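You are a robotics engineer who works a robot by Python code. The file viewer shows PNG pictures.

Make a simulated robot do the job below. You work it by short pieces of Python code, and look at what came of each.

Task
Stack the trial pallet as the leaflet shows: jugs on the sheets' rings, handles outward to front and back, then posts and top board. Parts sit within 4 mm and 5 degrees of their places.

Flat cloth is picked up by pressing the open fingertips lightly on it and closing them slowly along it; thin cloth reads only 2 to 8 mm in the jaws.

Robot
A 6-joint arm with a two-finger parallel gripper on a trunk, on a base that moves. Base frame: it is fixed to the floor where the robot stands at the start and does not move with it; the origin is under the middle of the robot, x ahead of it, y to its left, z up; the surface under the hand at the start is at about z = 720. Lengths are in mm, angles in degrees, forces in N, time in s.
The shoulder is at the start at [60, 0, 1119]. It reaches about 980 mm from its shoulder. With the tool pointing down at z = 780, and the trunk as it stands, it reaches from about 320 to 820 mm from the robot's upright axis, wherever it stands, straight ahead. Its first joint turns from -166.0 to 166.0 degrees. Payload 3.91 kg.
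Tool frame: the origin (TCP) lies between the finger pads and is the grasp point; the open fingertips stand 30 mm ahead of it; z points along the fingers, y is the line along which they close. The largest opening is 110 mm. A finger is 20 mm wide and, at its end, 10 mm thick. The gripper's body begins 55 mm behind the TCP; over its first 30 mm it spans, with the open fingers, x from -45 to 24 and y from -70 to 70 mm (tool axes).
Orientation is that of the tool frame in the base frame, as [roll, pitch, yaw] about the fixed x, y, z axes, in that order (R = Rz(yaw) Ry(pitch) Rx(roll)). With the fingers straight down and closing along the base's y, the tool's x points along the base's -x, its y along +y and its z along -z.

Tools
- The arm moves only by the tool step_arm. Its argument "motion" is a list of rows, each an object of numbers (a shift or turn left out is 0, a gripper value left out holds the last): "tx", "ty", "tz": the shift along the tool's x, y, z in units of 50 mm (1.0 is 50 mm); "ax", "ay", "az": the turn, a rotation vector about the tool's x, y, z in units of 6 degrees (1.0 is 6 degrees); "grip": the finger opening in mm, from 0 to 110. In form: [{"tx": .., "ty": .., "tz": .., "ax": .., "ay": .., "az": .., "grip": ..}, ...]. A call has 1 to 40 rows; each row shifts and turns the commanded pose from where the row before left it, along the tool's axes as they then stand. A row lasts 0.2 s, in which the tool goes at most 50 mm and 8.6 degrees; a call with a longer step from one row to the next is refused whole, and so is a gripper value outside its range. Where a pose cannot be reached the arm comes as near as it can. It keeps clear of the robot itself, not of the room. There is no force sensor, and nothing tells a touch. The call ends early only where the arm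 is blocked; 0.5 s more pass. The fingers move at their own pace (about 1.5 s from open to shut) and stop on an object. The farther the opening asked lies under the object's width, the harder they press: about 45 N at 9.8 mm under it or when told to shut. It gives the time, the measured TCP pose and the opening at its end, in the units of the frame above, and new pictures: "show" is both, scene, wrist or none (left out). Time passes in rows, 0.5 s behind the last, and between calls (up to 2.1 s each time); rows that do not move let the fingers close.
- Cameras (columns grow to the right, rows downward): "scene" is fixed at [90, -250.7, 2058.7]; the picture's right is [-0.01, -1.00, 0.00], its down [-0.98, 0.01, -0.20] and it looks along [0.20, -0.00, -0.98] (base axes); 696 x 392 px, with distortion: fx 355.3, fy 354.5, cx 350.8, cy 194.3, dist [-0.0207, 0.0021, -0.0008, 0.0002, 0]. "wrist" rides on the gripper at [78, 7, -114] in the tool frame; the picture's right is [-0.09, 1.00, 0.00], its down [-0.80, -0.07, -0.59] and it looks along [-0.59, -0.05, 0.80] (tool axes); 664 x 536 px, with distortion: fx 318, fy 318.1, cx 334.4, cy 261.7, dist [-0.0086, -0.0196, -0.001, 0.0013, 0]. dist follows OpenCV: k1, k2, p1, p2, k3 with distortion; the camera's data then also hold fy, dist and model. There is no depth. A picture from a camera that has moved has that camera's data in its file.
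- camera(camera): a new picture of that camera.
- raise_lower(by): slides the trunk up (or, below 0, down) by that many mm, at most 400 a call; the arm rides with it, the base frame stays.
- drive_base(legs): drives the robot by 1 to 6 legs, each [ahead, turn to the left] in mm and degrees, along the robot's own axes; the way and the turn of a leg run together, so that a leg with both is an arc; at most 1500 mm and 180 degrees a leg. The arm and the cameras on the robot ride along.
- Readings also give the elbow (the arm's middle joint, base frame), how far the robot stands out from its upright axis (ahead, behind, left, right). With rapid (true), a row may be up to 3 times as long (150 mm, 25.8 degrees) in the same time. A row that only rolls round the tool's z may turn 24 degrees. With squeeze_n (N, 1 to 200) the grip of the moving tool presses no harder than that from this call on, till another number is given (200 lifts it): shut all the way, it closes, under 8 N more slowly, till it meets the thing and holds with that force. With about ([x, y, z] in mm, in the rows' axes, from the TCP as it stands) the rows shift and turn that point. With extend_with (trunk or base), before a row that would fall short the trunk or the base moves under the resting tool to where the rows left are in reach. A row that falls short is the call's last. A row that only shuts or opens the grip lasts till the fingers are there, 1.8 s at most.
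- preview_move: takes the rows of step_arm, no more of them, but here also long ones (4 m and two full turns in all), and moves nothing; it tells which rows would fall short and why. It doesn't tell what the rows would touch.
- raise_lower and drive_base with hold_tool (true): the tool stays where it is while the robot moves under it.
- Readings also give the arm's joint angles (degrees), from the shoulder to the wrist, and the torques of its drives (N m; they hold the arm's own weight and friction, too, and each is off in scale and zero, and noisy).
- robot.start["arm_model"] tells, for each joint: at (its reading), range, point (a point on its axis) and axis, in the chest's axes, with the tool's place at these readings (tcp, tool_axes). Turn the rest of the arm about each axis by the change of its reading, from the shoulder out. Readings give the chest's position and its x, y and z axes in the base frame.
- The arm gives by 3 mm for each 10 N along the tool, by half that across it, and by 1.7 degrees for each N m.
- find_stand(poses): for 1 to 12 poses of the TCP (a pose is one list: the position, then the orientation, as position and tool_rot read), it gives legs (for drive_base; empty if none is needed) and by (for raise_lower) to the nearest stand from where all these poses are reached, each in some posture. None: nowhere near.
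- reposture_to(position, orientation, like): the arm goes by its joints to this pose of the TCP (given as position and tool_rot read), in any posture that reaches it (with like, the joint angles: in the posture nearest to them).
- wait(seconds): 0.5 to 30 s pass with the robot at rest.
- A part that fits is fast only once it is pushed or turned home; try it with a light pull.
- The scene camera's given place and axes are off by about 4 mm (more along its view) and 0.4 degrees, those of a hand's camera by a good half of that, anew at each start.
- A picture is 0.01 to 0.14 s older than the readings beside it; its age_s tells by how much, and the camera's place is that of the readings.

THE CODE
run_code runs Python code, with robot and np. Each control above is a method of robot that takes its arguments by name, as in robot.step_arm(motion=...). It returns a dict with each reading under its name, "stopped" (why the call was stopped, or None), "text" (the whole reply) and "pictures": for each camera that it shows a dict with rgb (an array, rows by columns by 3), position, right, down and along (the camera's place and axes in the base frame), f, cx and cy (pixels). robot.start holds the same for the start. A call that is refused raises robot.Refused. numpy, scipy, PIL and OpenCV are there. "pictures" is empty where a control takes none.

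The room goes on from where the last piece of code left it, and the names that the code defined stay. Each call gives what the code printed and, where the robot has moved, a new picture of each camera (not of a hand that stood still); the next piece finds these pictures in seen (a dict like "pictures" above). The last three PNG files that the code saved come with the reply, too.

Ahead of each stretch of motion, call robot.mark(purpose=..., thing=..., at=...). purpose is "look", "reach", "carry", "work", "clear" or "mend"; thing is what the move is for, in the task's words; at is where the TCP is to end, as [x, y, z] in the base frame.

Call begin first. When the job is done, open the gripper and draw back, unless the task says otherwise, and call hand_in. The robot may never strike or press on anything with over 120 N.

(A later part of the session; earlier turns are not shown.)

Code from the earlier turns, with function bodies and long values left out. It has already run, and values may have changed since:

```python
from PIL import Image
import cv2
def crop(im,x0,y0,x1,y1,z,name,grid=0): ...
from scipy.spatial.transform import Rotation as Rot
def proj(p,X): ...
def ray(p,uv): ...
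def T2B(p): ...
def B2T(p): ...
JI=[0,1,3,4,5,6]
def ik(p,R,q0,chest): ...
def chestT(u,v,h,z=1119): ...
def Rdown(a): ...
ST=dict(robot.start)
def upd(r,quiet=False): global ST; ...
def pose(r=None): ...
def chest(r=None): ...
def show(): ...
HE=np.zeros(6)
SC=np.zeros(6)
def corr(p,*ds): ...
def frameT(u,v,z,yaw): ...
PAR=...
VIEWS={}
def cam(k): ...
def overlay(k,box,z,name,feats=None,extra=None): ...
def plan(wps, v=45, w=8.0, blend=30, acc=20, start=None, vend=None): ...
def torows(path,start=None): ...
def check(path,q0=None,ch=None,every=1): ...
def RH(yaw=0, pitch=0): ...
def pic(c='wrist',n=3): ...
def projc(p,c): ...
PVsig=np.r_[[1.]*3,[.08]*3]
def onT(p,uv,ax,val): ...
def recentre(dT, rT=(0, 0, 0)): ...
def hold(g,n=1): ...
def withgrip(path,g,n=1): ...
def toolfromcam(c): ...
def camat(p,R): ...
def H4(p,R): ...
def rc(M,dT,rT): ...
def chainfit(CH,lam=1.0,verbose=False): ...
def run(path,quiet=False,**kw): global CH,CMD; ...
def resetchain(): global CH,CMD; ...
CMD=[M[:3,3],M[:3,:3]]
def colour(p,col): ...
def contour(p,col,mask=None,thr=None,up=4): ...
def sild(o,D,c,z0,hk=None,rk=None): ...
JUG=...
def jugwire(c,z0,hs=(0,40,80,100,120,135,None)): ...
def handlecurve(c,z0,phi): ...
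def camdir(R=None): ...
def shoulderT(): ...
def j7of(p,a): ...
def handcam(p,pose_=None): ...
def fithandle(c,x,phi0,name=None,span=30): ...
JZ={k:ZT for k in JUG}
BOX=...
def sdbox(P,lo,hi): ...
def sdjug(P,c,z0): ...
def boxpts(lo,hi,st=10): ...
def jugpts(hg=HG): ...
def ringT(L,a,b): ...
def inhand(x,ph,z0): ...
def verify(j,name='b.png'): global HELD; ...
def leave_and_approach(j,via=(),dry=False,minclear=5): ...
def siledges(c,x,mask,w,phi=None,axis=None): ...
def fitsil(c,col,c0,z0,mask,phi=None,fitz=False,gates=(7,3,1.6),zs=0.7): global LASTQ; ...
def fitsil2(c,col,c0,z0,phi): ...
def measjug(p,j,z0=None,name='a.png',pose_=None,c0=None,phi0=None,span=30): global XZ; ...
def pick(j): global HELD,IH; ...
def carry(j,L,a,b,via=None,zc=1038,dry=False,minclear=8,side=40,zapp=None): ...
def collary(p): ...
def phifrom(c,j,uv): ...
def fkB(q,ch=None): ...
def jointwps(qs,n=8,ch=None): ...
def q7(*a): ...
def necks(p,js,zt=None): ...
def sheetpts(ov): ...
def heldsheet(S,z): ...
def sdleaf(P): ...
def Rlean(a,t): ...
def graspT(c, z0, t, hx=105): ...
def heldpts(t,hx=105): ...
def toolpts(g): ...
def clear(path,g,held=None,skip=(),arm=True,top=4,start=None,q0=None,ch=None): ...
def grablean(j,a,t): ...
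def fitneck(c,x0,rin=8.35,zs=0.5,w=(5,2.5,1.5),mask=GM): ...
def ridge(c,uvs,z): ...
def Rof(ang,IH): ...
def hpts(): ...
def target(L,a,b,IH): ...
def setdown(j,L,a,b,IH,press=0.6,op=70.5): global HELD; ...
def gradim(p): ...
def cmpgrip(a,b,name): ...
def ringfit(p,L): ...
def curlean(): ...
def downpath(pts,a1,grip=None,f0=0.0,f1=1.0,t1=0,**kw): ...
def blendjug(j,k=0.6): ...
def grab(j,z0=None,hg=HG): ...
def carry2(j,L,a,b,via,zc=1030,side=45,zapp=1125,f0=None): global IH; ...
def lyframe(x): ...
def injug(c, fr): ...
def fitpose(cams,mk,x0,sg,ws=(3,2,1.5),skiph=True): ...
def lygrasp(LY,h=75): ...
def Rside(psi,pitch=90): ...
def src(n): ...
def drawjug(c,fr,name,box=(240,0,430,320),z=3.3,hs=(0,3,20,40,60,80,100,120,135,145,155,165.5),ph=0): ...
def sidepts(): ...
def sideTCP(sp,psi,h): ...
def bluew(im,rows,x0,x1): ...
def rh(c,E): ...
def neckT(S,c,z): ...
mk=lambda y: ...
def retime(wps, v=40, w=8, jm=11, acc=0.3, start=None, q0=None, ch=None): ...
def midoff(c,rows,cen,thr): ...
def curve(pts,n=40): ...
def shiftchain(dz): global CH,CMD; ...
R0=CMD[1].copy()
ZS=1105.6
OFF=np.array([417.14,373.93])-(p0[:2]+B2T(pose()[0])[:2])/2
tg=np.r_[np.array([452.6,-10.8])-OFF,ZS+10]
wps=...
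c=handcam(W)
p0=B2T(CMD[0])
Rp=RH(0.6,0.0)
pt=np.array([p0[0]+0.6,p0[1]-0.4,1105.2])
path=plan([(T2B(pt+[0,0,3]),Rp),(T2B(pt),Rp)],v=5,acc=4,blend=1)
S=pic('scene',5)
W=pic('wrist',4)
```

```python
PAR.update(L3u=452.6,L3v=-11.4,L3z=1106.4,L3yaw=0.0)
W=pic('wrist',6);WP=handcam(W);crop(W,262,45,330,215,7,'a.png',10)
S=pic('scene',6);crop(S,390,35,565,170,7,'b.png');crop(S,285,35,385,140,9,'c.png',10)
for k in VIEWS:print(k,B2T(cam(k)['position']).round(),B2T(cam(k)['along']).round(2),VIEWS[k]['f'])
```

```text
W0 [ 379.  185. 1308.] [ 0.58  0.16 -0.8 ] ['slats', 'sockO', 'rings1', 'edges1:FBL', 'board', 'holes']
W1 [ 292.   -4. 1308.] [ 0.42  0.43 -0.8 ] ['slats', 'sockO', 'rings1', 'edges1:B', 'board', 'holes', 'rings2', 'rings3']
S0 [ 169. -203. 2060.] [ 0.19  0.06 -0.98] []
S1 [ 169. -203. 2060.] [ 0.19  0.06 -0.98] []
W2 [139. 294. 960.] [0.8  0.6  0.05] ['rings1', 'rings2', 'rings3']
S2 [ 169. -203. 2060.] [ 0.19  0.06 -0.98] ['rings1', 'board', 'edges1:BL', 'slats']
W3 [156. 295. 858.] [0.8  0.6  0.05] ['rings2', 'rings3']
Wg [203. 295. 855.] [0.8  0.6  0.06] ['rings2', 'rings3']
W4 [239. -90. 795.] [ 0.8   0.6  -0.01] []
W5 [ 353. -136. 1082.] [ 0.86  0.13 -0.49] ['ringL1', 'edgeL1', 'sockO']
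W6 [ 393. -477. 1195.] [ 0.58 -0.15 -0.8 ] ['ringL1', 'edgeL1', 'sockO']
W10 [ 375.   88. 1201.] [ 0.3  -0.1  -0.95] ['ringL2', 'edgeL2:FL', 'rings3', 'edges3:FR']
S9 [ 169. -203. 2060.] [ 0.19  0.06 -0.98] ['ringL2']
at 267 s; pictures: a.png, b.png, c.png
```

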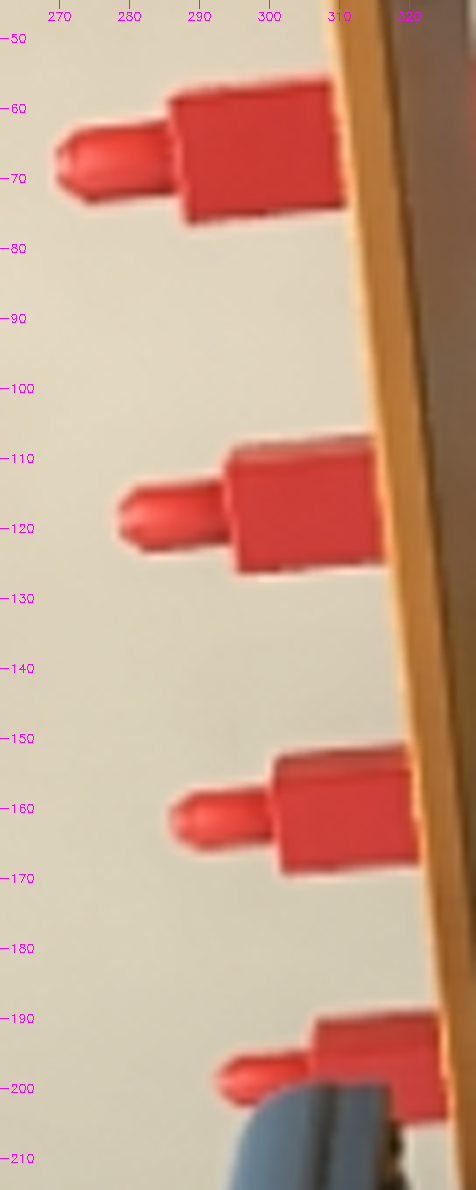

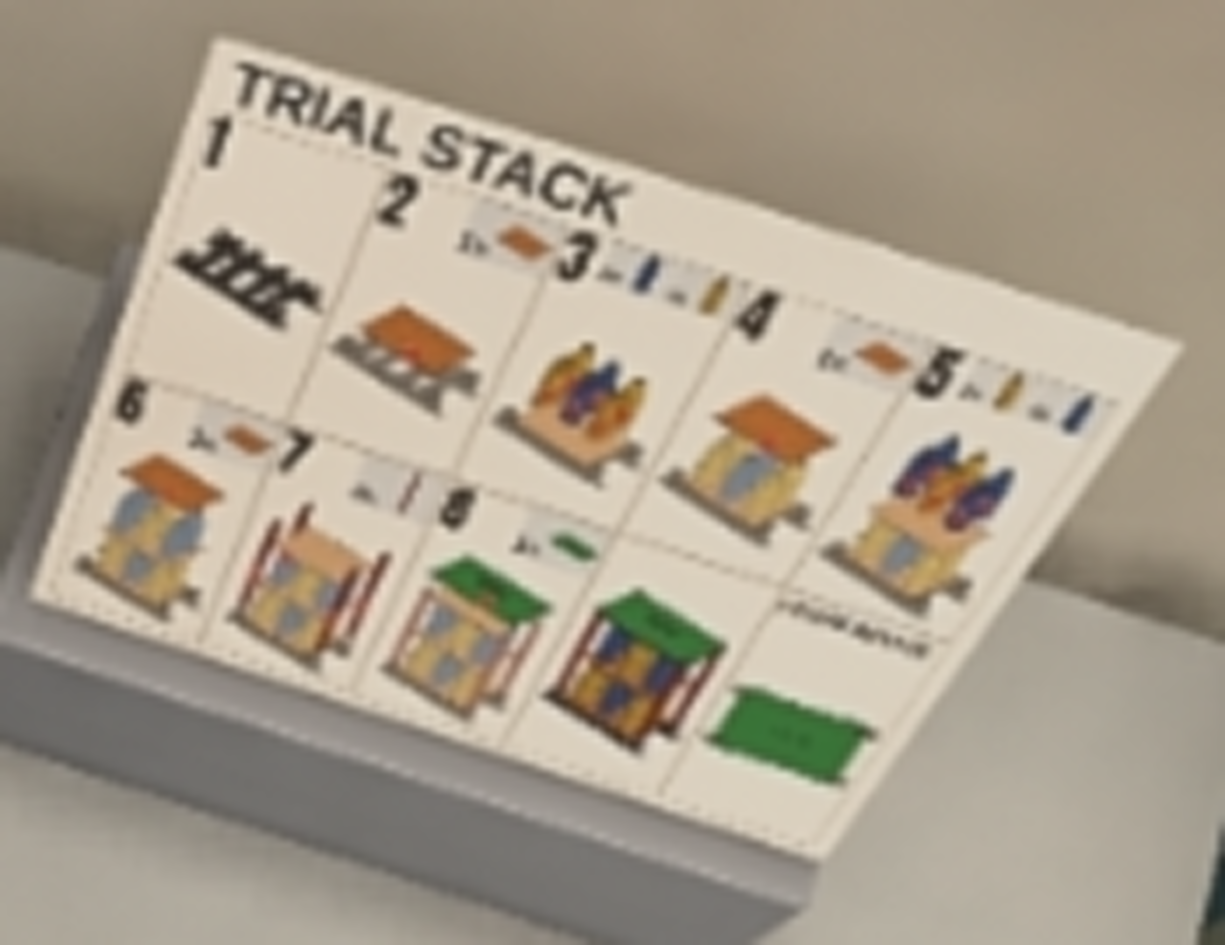

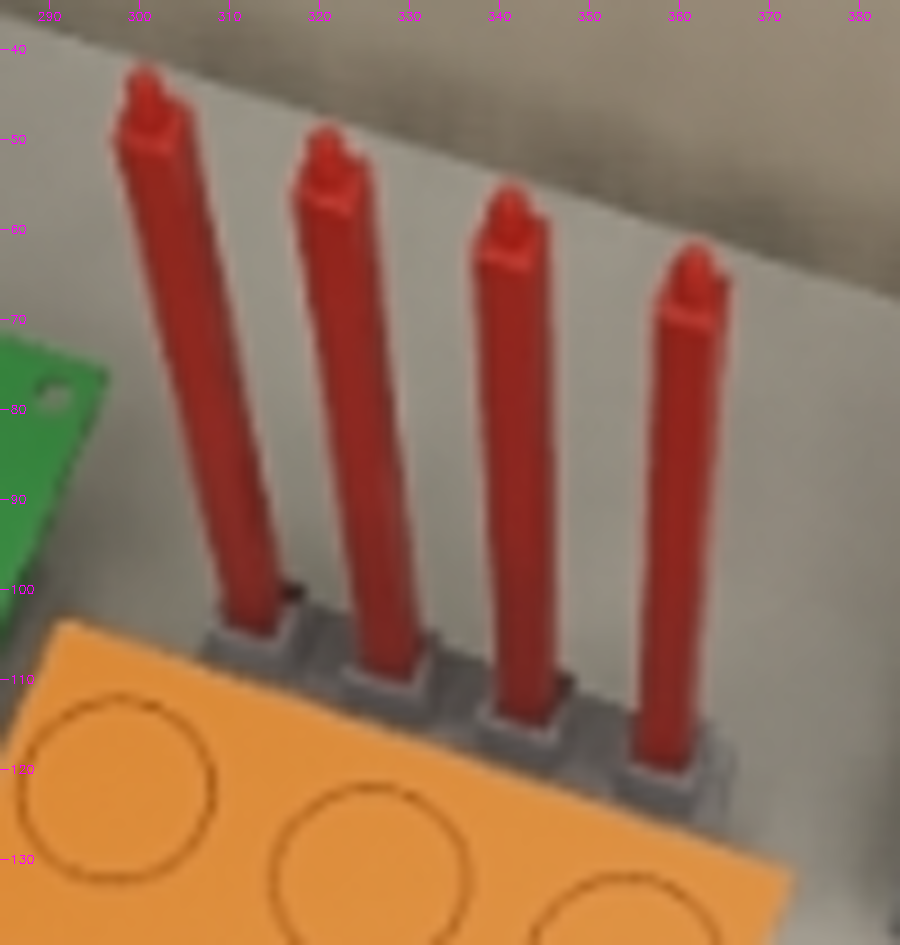

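```python
def px(x,y,o=(262,45),z=7):return [o[0]+x/z-.5,o[1]+y/z-.5]
tips=np.array([px(55,165),px(118,516),px(170,821),px(215,1080)]);print(onT(WP,tips,0,695))
stip=np.array([px(146,68,(285,35),9),px(326,132,(285,35),9),px(511,192,(285,35),9),px(695,252,(285,35),9)])
for a_,b_ in zip(tips,stip):
    c1=WP;c2=corr(S,SC);o1,o2=c1['position'],c2['position'];d1=ray(c1,a_[None])[0];d2=ray(c2,b_[None])[0];t=np.linalg.lstsq(np.c_[d1,-d2],o2-o1,rcond=None)[0];print('tri',B2T(o1+d1*t[0]),B2T(o2+d2*t[1]))
print('face',onT(WP,np.array([px(168,95),px(184,224),px(224,458),px(235,573),px(273,778),px(281,874)]),0,685))
print('pin',onT(WP,np.array([px(130,124),px(136,199),px(82,128),px(90,204),px(62,148),px(64,184)]),0,695))
ims=[]
for k in ('W0','W1','W5','W6'):
    c_=cam(k);row=[]
    for a in(1,-1):
        for b_ in(1,-1):
            P=frameT(PAR['pu'],PAR['pv'],774,PAR['pyaw']);X=P[0]+P[1]@np.array([a*79.8,b_*148,0]);uv=proj(c_,X[None])[0]
            im=np.pad(c_['rgb'],((40,40),(40,40),(0,0)));x0,y0=np.clip(uv.astype(int),0,[663,535])+40-25
            t=im[y0:y0+50,x0:x0+50].astype(float);t=(np.clip(t/255,0,1)**0.55*255).astype(np.uint8);row.append(cv2.resize(t,None,fx=6,fy=6,interpolation=cv2.INTER_CUBIC))
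    ims.append(np.hstack(row))
Image.fromarray(np.vstack(ims)).save('a.png')
crop(cam('W4'),0,0,664,536,2,'b.png');
```

```text
[[ 695.    -49.85 1183.39]
 [ 695.      9.74 1183.31]
 [ 695.     70.32 1183.9 ]
 [ 695.    130.22 1184.36]]
tri [ 691.74  -50.13 1182.79] [ 668.73  112.45 1230.75]
tri [ 702.91   11.44 1184.78] [ 689.18   67.25 1193.93]
tri [ 679.18   64.83 1180.95] [ 698.07   11.24 1179.28]
tri [ 626.52   97.59 1171.52] [ 693.95  -49.73 1186.22]
face [[ 685.    -59.29 1159.95]
 [ 685.    -39.6  1160.53]
 [ 685.     -0.73 1159.66]
 [ 685.     19.83 1160.88]
 [ 685.     59.91 1159.51]
 [ 685.     80.05 1160.87]]
pin [[ 695.    -54.86 1168.82]
 [ 695.    -43.22 1169.89]
 [ 695.    -55.05 1177.44]
 [ 695.    -43.2  1178.33]
 [ 695.    -52.34 1181.61]
 [ 695.    -46.76 1182.38]]
at 267 s; pictures: a.png, b.png
```

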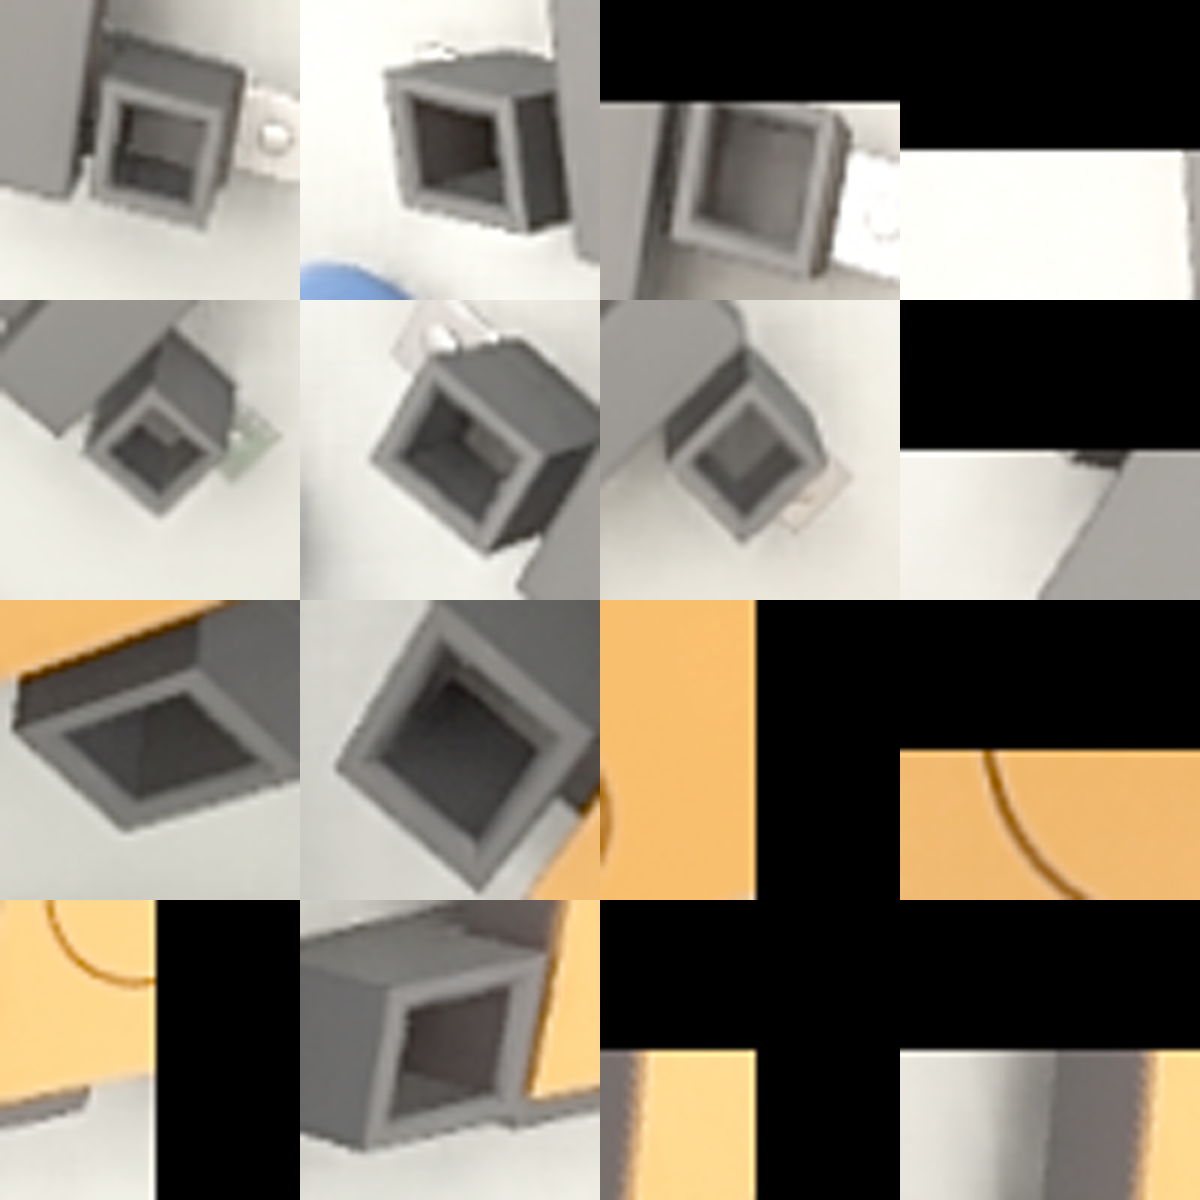

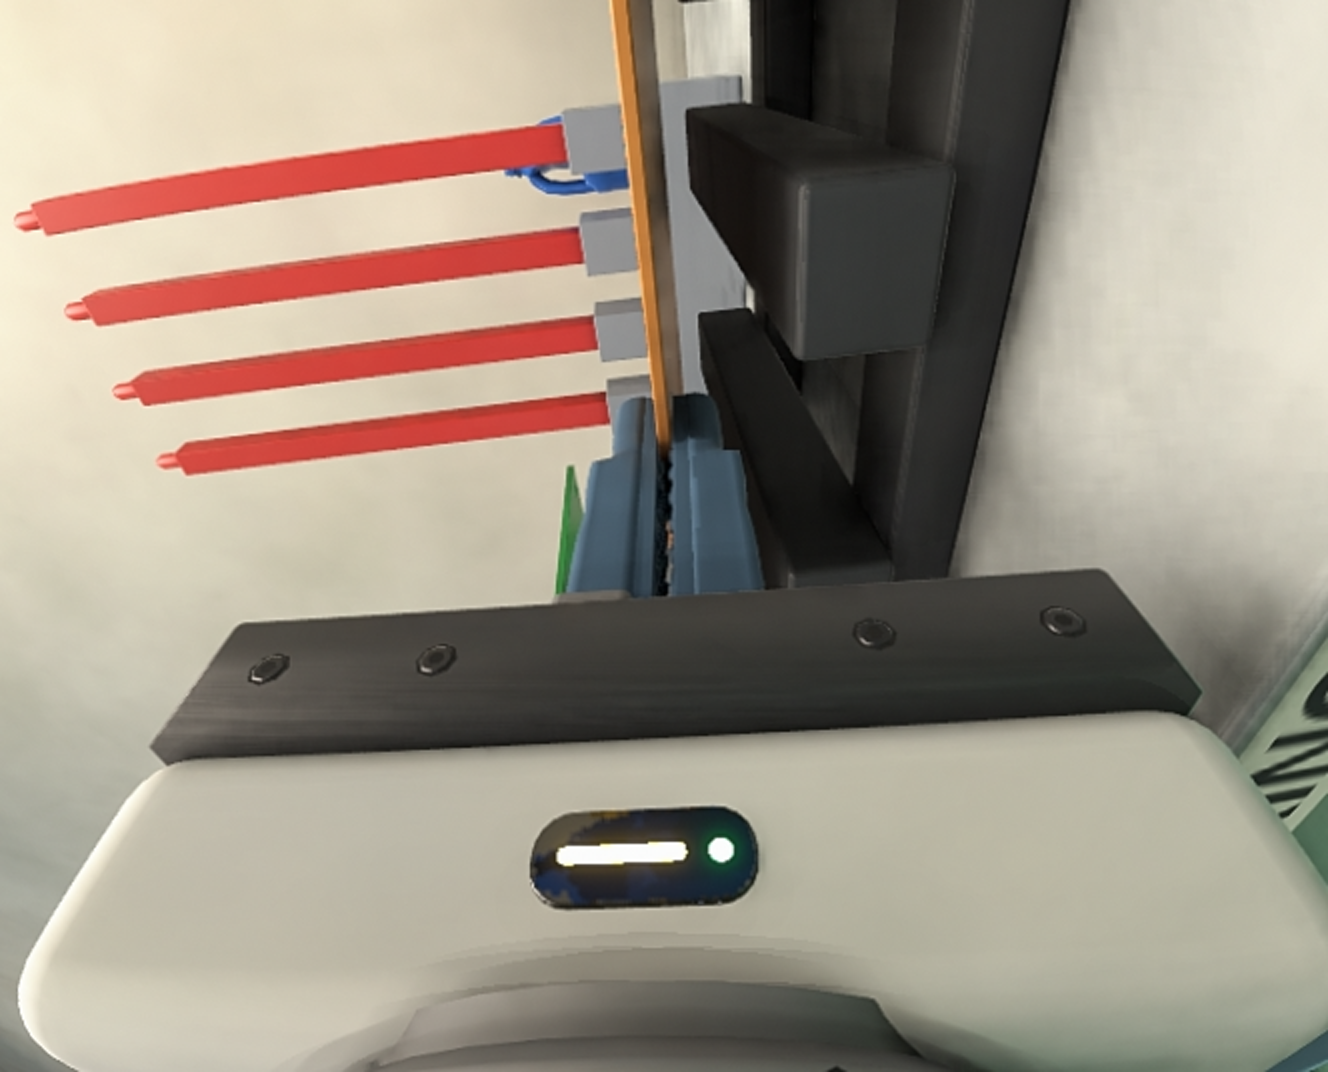

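```python
def sockT(a,b,z=774.0):
    P=frameT(PAR['pu'],PAR['pv'],z,PAR['pyaw']);return B2T(P[0]+P[1]@np.array([a*PAR['su'],b*PAR['sv'],0]))
for a in(1,-1):
    for b in (1,-1):print(a,b,sockT(a,b))
chn=chestT(92,90,90,1123)
for nm,p_,cd in [('P1',(695,130,1235),90),('P1g',(695,130,1146),90),('P4',(695,-50,1235),-90),('FL',(372,137,1109),90),('FLh',(372,160,1200),90),('FR',(373,-160,1109),-90),('BR',(533,-159,1109),-90),('board',(652,375,890),90),('board',(652,375,890),-90),('bd2',(452,-11,1135),90),('bd2',(452,-11,1135),-90)]:
    q,e=ik(T2B(p_),Rdown(cd),q7(-90,20,100,0,60,cd),chn);print(nm,cd,q[JI].round(),round(e,1))
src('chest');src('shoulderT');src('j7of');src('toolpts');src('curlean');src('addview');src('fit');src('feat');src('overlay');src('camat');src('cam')
```

```text
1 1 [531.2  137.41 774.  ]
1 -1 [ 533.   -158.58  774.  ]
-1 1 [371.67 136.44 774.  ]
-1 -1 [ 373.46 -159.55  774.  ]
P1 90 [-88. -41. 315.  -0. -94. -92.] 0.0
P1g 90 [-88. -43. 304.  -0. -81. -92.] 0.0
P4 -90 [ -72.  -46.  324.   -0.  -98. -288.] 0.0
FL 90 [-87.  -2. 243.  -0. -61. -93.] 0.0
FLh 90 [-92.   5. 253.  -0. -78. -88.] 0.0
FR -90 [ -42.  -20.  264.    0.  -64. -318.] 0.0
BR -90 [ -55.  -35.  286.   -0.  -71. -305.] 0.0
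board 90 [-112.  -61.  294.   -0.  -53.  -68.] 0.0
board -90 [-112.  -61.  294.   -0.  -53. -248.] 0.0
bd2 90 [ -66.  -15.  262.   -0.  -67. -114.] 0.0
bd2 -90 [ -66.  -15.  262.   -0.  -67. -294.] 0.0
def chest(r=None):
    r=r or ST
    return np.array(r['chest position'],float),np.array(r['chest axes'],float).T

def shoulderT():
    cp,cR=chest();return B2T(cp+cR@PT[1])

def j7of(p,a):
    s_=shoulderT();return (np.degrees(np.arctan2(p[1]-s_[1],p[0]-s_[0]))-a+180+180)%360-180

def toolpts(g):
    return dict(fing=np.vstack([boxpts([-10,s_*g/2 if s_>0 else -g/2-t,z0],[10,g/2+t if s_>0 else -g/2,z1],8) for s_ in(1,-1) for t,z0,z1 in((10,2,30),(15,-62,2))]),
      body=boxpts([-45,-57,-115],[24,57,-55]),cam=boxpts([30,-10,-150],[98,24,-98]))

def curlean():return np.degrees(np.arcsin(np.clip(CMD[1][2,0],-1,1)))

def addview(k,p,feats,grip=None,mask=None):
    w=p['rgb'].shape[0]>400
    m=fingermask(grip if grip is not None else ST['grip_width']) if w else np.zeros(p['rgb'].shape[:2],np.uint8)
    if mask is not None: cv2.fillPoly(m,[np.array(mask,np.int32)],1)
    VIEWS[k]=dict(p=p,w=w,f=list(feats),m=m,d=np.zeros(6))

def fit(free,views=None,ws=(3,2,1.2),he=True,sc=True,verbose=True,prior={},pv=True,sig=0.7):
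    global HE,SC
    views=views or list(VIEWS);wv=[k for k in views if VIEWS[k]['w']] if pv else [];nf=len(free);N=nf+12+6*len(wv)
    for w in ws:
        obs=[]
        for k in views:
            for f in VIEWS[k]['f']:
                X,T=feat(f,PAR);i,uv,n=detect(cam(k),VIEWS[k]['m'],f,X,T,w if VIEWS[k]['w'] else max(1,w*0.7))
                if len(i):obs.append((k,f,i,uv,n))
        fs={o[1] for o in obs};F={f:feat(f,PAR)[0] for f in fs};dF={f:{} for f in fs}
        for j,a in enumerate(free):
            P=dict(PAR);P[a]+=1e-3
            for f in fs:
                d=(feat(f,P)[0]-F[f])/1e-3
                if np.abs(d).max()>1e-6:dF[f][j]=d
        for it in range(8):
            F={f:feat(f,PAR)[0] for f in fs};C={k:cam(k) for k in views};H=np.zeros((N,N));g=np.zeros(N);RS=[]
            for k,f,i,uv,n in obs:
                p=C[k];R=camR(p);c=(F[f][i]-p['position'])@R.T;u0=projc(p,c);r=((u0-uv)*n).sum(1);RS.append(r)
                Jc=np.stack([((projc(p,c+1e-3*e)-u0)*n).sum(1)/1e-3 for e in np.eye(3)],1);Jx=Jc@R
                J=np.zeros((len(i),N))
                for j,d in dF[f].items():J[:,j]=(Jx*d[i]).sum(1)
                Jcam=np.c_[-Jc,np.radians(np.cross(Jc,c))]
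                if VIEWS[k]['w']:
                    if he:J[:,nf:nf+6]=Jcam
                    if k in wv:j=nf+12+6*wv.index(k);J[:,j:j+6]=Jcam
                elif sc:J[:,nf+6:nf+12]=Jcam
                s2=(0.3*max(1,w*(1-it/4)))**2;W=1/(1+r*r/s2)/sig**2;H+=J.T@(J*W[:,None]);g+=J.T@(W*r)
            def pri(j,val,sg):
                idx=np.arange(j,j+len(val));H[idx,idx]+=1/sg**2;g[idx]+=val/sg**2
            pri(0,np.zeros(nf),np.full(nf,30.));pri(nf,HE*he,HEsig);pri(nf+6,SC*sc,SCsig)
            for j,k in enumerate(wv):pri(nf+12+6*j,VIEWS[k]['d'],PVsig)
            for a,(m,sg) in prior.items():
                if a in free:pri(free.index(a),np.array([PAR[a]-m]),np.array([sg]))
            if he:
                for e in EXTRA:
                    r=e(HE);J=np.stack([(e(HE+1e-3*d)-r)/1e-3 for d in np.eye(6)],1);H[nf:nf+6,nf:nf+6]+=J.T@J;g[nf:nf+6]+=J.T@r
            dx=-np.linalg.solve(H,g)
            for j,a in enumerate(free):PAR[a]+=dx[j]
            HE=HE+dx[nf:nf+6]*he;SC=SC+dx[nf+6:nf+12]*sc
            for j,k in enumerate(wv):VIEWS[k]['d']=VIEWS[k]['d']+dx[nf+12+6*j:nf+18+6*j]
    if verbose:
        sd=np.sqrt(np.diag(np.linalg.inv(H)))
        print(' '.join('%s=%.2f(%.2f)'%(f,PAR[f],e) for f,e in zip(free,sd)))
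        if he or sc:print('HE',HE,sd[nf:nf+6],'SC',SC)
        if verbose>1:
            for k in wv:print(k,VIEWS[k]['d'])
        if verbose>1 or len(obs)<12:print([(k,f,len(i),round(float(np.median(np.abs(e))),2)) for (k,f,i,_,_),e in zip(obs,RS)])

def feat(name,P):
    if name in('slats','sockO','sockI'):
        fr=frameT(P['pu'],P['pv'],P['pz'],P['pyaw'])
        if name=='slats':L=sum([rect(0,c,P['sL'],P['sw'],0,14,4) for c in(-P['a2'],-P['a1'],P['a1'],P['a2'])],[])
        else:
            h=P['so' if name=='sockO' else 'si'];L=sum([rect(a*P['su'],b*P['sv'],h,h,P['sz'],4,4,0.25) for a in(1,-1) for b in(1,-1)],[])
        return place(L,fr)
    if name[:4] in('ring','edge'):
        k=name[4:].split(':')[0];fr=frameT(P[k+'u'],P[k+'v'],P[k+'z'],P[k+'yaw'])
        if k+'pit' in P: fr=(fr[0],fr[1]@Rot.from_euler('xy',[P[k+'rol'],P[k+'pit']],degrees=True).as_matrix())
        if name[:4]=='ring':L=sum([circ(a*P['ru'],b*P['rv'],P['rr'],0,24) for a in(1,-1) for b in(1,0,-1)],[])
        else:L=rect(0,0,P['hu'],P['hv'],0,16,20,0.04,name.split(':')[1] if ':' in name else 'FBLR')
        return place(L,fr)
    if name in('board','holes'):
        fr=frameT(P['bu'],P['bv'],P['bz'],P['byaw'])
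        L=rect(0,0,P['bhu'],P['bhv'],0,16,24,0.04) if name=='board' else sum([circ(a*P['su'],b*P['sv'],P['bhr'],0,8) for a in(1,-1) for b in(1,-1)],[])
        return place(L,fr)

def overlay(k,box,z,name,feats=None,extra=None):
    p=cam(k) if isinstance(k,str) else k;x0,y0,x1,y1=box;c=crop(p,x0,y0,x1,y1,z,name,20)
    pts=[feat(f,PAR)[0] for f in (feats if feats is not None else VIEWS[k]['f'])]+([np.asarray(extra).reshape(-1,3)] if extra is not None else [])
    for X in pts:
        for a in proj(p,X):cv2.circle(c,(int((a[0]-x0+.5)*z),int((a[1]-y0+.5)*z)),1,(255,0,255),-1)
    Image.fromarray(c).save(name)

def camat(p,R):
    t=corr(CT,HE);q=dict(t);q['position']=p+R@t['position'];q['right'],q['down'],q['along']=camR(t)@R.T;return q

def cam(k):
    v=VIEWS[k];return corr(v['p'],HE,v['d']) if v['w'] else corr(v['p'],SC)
at 267 s; pictures: none, as the robot has not moved
```

```python
for nm,p_,cd in [('P1',(695,130,1235),90),('P1g',(695,130,1146),90),('P4',(695,-50,1235),-90),('FL',(372,137,1109),90),('FLh',(372,160,1200),90),('FR',(373,-160,1109),-90),('BR',(533,-159,1109),-90),('board',(652,375,890),90),('board',(652,375,890),-90),('bd2',(452,-11,1135),90),('bd2',(452,-11,1135),-90)]:
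    q,e=ik(T2B(p_),Rdown(cd),q7(90,20,100,0,60,cd),chn);print(nm,cd,q[JI].round(),round(e,1))
print(B2T(chest()[0]),shoulderT(),ST['robot x, y, heading'])
```

```text
P1 90 [92. 30. 68. -0. 82. 88.] 0.0
P1g 90 [92. 32. 78. -0. 70. 88.] 0.0
P4 -90 [ 108.   36.   58.   -0.   86. -108.] 0.0
FL 90 [ 93.  -9. 139.  -0.  50.  87.] 0.0
FLh 90 [ 88. -16. 130.  -0.  66.  92.] 0.0
FR -90 [ 138.    9.  118.   -0.   52. -138.] 0.0
BR -90 [ 125.   25.   96.   -0.   59. -125.] 0.0
board 90 [ 68.  50.  89.  -0.  41. 112.] 0.0
board -90 [ 68.  50.  89.  -0.  41. -68.] 0.0
bd2 90 [114.   4. 120.  -0.  55.  66.] 0.0
bd2 -90 [ 114.    4.  120.   -0.   55. -114.] 0.0
[  57.95 -354.09 1013.2 ] [  95.89 -307.74 1013.39] [-66.4, -351.0, 30.3]
at 267 s; pictures: none, as the robot has not moved
```

```python
p0=B2T(CMD[0]);path=plan([(T2B(p0+[-45,0,0]),CMD[1])],v=22,acc=9);assert check(path)[0]
robot.mark(purpose='clear',thing='third sheet',at=T2B(p0+[-45,0,110]).tolist())
run(path);upd(robot.raise_lower(by=110));resetchain()
S=pic('scene',5);heldsheet(S,1106.4);S3=S
robot.mark(purpose='reach',thing='post',at=T2B([695,130,1146]).tolist())
r=robot.drive_base(legs=[[100,39.4],[290,0]]);upd(r);resetchain();print(r['text'][:300]);print(shoulderT())
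```

```text
check True rows 5 min [-39.   6. 144. -97.  86.  60.] max [-31.   6. 144. -91.  90.  60.] end [-39.   6. 144. -91.  90.  60.] maxstep [3. 0. 0. 3. 1. 0.] 0.0
  rows 5 t 268.0 TCP [ 301.42  -12.4  1104.1 ] read-cmd [-0.19 -1.49 -0.78] [-0.1  -0.16 -0.09] grip 13.4 q [-39   6 144 -91  90  60] cz 1013.1
t 269.9 TCP_T [ 302.1   -11.93 1213.9 ] z_T [1.0, 0.0087, 0.0035] x_T [0.0087, -1.0, 0.0017] grip 13.4 q [-39.1, 6.0, 0.0, 144.3, -90.7, 89.8, 60.2] baseT [  59.5  -352.24] 50.6 chest z 1122.6 stopped None
hdu=453.11(0.26) hdv=-12.31(0.25) hdyaw=-0.46(0.17)
[('tmp', 'ringhd', 144, 0.11)]
t 274.3 TCP_T [  57.37  445.9  1214.7 ] z_T [0.7649, 0.6441, 0.0052] x_T [0.6441, -0.7649, -0.0017] grip 13.4 q [-39.1, 5.9, 0.0, 144.3, -90.7, 89.8, 60.3] baseT [88.33 28.41] 90.4 chest z 1122.6 stopped None
time_s: 274.3
position: [208.5, 398.3, 1214.7]
tool_rot: [-89.7, 0.1, -70.2]
grip_width: 13.4
joint angles: [-39.1, 5.9, 0.0, 144.3, -90.7, 89.8, 60.3]
joint torques: [-0.14, -9.6, 0.06, -5.21, -0.54, 0.93, -0.13]
elbow: [86.0, 126.0, 1514.4]
trunk travel left (down, up): [-548.0, 62.0]
robot x, y, 
[  87.12   85.97 1122.83]
at 274 s; pictures: scene, wrist
```

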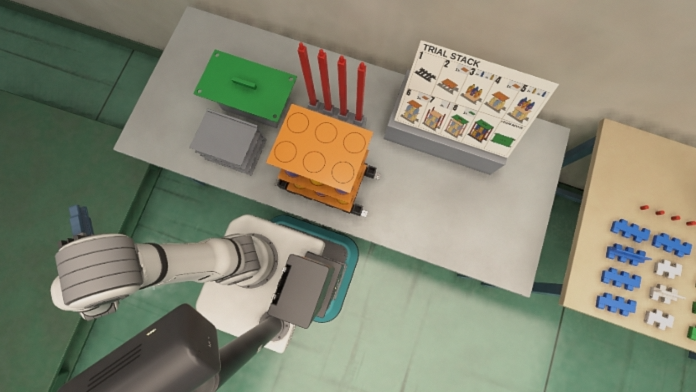

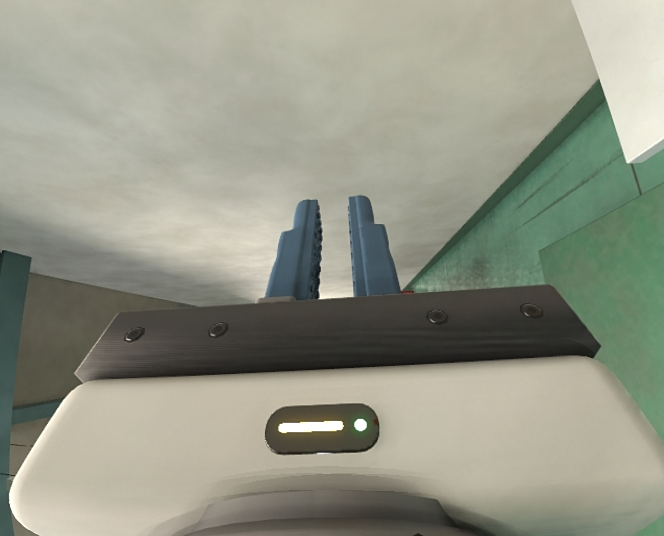

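```python
BOX['stack']=([357,-137,700],[549,115,1107]);BOX.pop('L2',None);BOX.pop('sheets',None)
for i in (1,2,3,4):BOX['post%d'%i]=(list(BOX['post%d'%i][0]),list(BOX['post%d'%i][1][:2])+[1185])
JUGS=dict(JUG);JUG={}
ch=chest();q0=np.array(ST['joint angles']);ph=np.array([695,130,1222.]);Rh=Rdown(90.3)
qh,e=ik(T2B(ph+[-25,8,28]),Rh,q7(92,30,68,0,82,88),ch)
wps=[w_+(48,) for w_ in jointwps([q0,qh],30,ch)]+[(T2B(ph),Rh,48)]
path=plan(wps,v=48,w=8.3,acc=14,blend=20)
ok=check(path)[0];o=clear(path,48,top=5)
for p_,R_,g_ in path[::2]:print(B2T(p_).round(),B2T(R_[:,2]).round(2),g_)
print(robot.preview_move(motion=torows(path))['text'][:200])
```

```text
check True rows 31 min [-38.   6.  68. -90.  81.  61.] max [ 86.  31. 144.  -0.  90.  94.] end [86. 31. 68. -0. 81. 94.] maxstep [5. 2. 3. 4. 1. 1.] 0.0
clear [(14.4, 'fing', 'post1', 30.5), (43.3, 'fing', 'post2', 31.0), (92.0, 'body', 'post1', 31.0), (92.2, 'body', 'post2', 31.0), (101.6, 'fing', 'post3', 31.0)]
[  62.  447. 1215.] [ 0.78  0.62 -0.  ] 48
[  93.  454. 1214.] [ 0.87  0.49 -0.05] 48
[ 142.  459. 1212.] [ 0.95  0.27 -0.12] 48
[ 191.  457. 1209.] [ 0.98  0.05 -0.21] 48
[ 237.  451. 1205.] [ 0.94 -0.17 -0.31] 48
[ 283.  440. 1202.] [ 0.85 -0.35 -0.4 ] 48
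[ 327.  427. 1198.] [ 0.71 -0.49 -0.5 ] 48
[ 371.  410. 1196.] [ 0.56 -0.57 -0.6 ] 48
[ 416.  389. 1195.] [ 0.39 -0.6  -0.7 ] 48
[ 461.  365. 1197.] [ 0.23 -0.58 -0.78] 48
[ 507.  334. 1201.] [ 0.1  -0.5  -0.86] 48
[ 553.  296. 1209.] [ 0.   -0.39 -0.92] 48
[ 598.  249. 1220.] [-0.05 -0.25 -0.97] 48
[ 641.  191. 1235.] [-0.04 -0.11 -0.99] 48
[ 676.  137. 1242.] [-0. -0. -1.] 48
[ 695.  130. 1222.] [ 0. -0. -1.] 48
every row is in reach
at 274 s; pictures: scene, wrist
```

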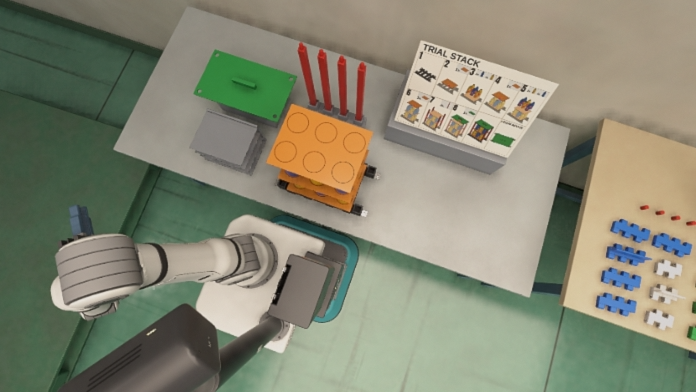

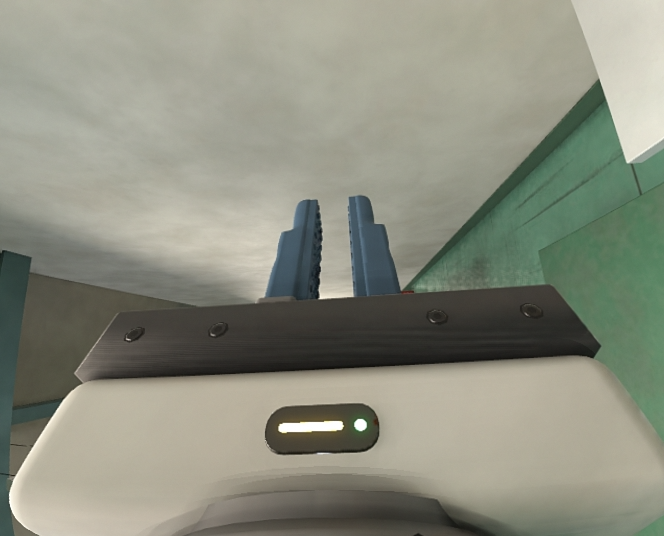

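```python
robot.mark(purpose='reach',thing='post',at=T2B([695,130,1146]).tolist())
run(path);W=pic('wrist',5);c=handcam(W)
PV={1:130.2,2:70.2,3:10.2,4:-49.8}
def postwire(u,v,zs,yaw=0.3,n=6):
    o=[];R=Rot.from_euler('z',yaw,degrees=True).as_matrix()
    for z in zs:
        for s_ in np.linspace(-10,10,n):o+=[R@a+[u,v,z] for a in np.array([[s_,10,0],[s_,-10,0],[10,s_,0],[-10,s_,0]])]
    return T2B(np.array(o))
ex=np.vstack([postwire(695,PV[i],(812,1161.5)) for i in PV])
overlay(c,(0,0,664,330),2.4,'a.png',['ringL3','edgeL3','sockO','board','holes'],ex)
overlay(c,(280,60,400,300),4.5,'b.png',[],ex)
```

```text
rows 31 t 280.9 TCP [ 694.16  131.6  1222.5 ] read-cmd [-0.84  1.6   0.5 ] [-0.3  0.2  0.3] grip 47.9 q [86 31 68  0 82 94] cz 1122.6
at 281 s; pictures: scene, wrist, a.png, b.png
```

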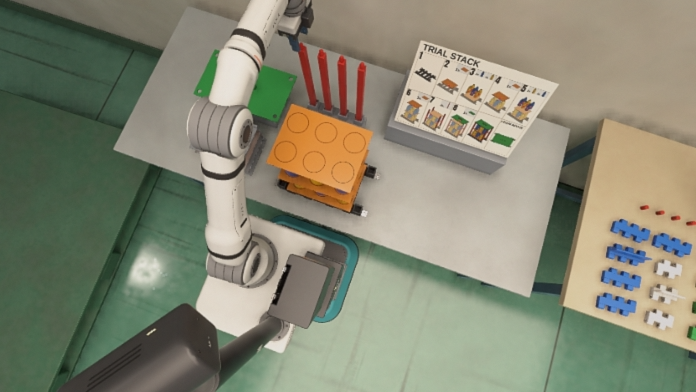

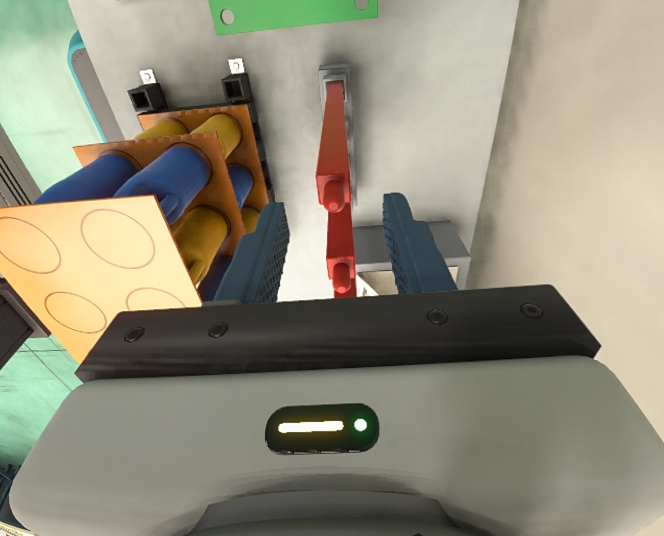

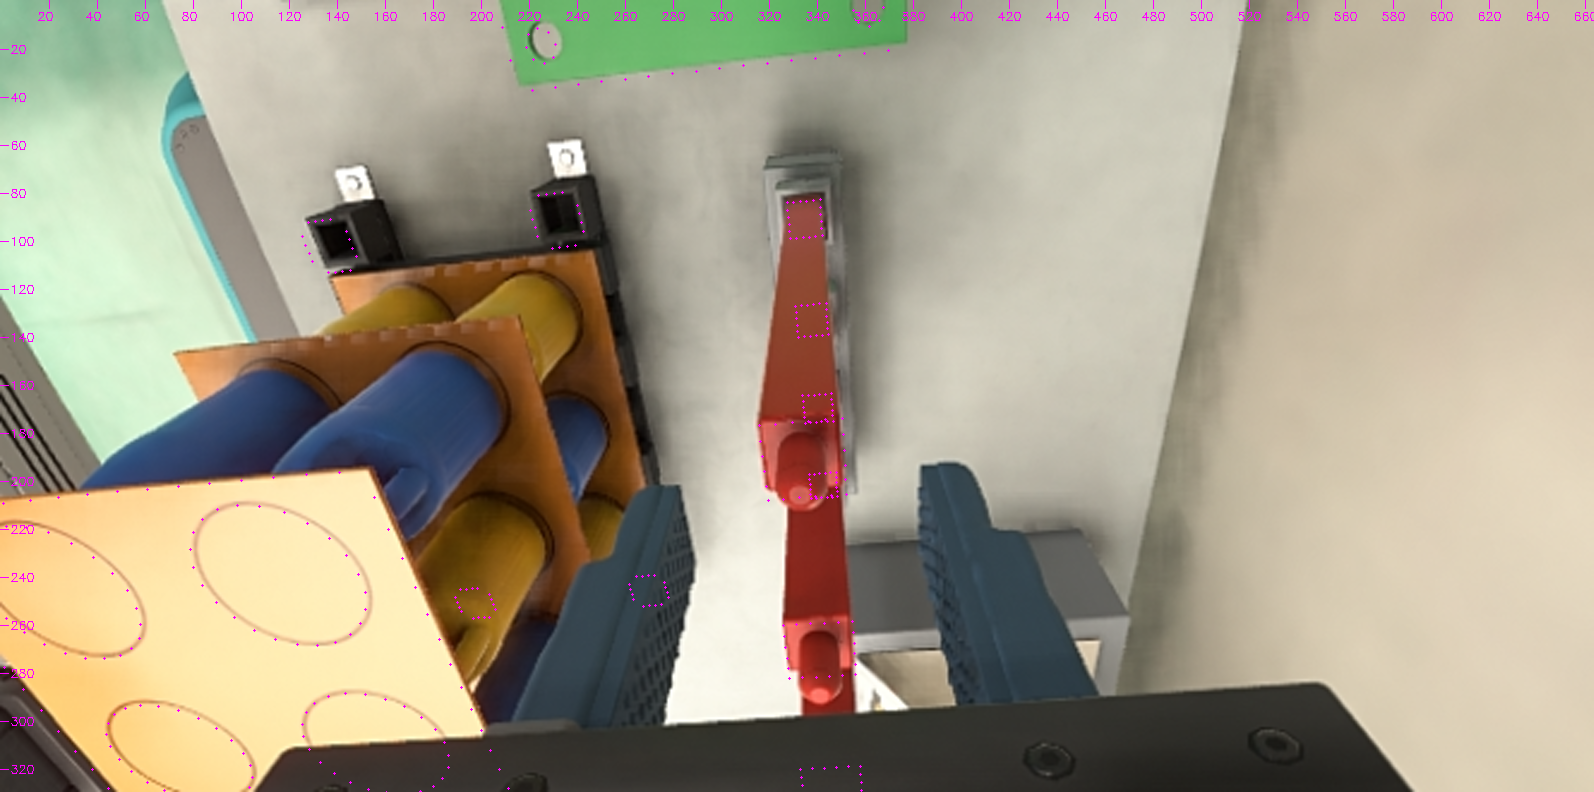

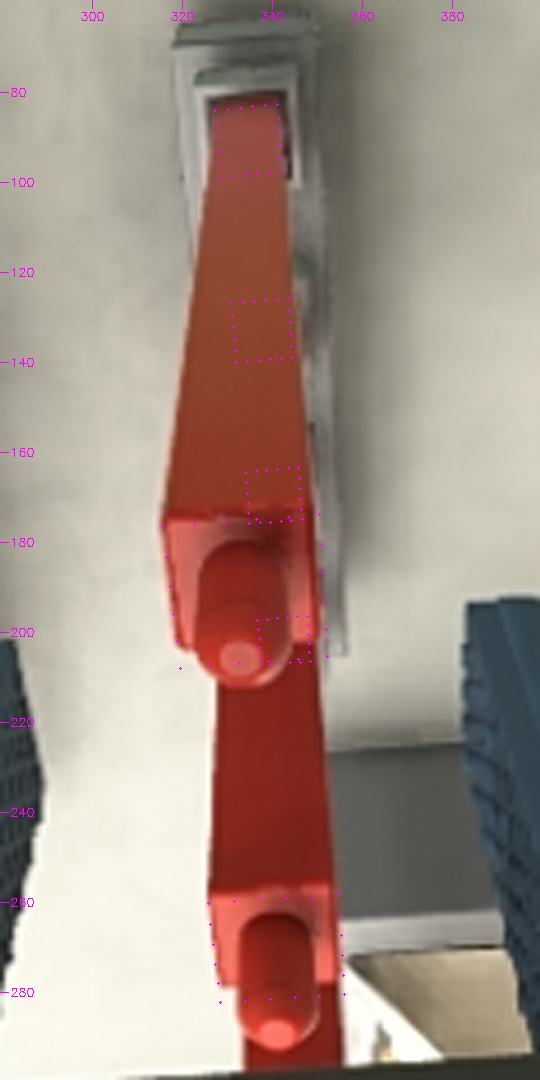

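```python
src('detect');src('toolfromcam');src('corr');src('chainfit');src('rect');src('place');print(PVsig,HE,SC)
cr=handcam(W,pose())
overlay(cr,(100,0,400,300),4,'a.png',['ringL3','edgeL3','sockO','board','holes'],ex)
```

```text
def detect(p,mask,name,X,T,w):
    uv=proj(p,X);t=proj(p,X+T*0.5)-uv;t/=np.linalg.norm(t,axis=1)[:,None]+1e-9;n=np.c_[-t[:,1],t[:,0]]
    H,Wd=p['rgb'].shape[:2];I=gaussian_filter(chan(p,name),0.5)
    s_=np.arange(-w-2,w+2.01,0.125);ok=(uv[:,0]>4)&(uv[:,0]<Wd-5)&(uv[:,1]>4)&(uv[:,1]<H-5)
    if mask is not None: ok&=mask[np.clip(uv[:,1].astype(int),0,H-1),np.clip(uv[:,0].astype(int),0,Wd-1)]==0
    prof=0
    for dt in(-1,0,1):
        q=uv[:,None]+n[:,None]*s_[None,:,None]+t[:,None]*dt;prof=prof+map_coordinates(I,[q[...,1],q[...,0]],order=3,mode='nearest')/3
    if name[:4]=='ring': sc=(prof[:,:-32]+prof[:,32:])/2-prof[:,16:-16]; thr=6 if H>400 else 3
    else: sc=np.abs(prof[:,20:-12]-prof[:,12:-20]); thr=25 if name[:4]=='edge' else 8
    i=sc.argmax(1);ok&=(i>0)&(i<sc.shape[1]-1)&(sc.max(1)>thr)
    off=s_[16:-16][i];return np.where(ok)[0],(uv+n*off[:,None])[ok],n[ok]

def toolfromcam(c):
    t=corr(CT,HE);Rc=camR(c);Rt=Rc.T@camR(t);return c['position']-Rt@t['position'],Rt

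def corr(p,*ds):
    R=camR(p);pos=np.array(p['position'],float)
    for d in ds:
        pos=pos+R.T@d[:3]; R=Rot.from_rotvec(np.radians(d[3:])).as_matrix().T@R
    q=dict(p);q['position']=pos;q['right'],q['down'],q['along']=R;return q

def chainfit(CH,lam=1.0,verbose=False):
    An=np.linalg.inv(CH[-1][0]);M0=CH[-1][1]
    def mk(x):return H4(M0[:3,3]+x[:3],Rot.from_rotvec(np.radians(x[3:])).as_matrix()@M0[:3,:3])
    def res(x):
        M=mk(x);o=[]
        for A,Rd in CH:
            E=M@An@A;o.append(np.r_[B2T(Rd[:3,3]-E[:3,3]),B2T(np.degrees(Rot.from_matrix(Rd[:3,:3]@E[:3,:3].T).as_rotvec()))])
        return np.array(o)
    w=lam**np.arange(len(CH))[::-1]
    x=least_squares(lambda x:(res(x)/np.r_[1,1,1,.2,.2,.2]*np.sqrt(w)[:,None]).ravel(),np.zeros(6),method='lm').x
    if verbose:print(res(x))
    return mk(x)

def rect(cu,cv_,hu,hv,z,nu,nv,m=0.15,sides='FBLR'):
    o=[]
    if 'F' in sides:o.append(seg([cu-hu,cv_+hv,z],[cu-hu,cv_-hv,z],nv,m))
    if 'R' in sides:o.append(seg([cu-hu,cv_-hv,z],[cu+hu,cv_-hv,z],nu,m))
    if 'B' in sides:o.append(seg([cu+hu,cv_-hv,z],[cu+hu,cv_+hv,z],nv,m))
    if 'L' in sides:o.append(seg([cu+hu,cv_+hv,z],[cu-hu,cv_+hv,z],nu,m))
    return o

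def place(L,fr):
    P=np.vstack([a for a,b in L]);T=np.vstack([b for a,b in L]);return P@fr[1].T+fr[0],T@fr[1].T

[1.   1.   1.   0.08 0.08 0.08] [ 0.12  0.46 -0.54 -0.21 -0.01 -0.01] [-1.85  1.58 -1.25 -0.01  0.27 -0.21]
at 281 s; pictures: a.png
```

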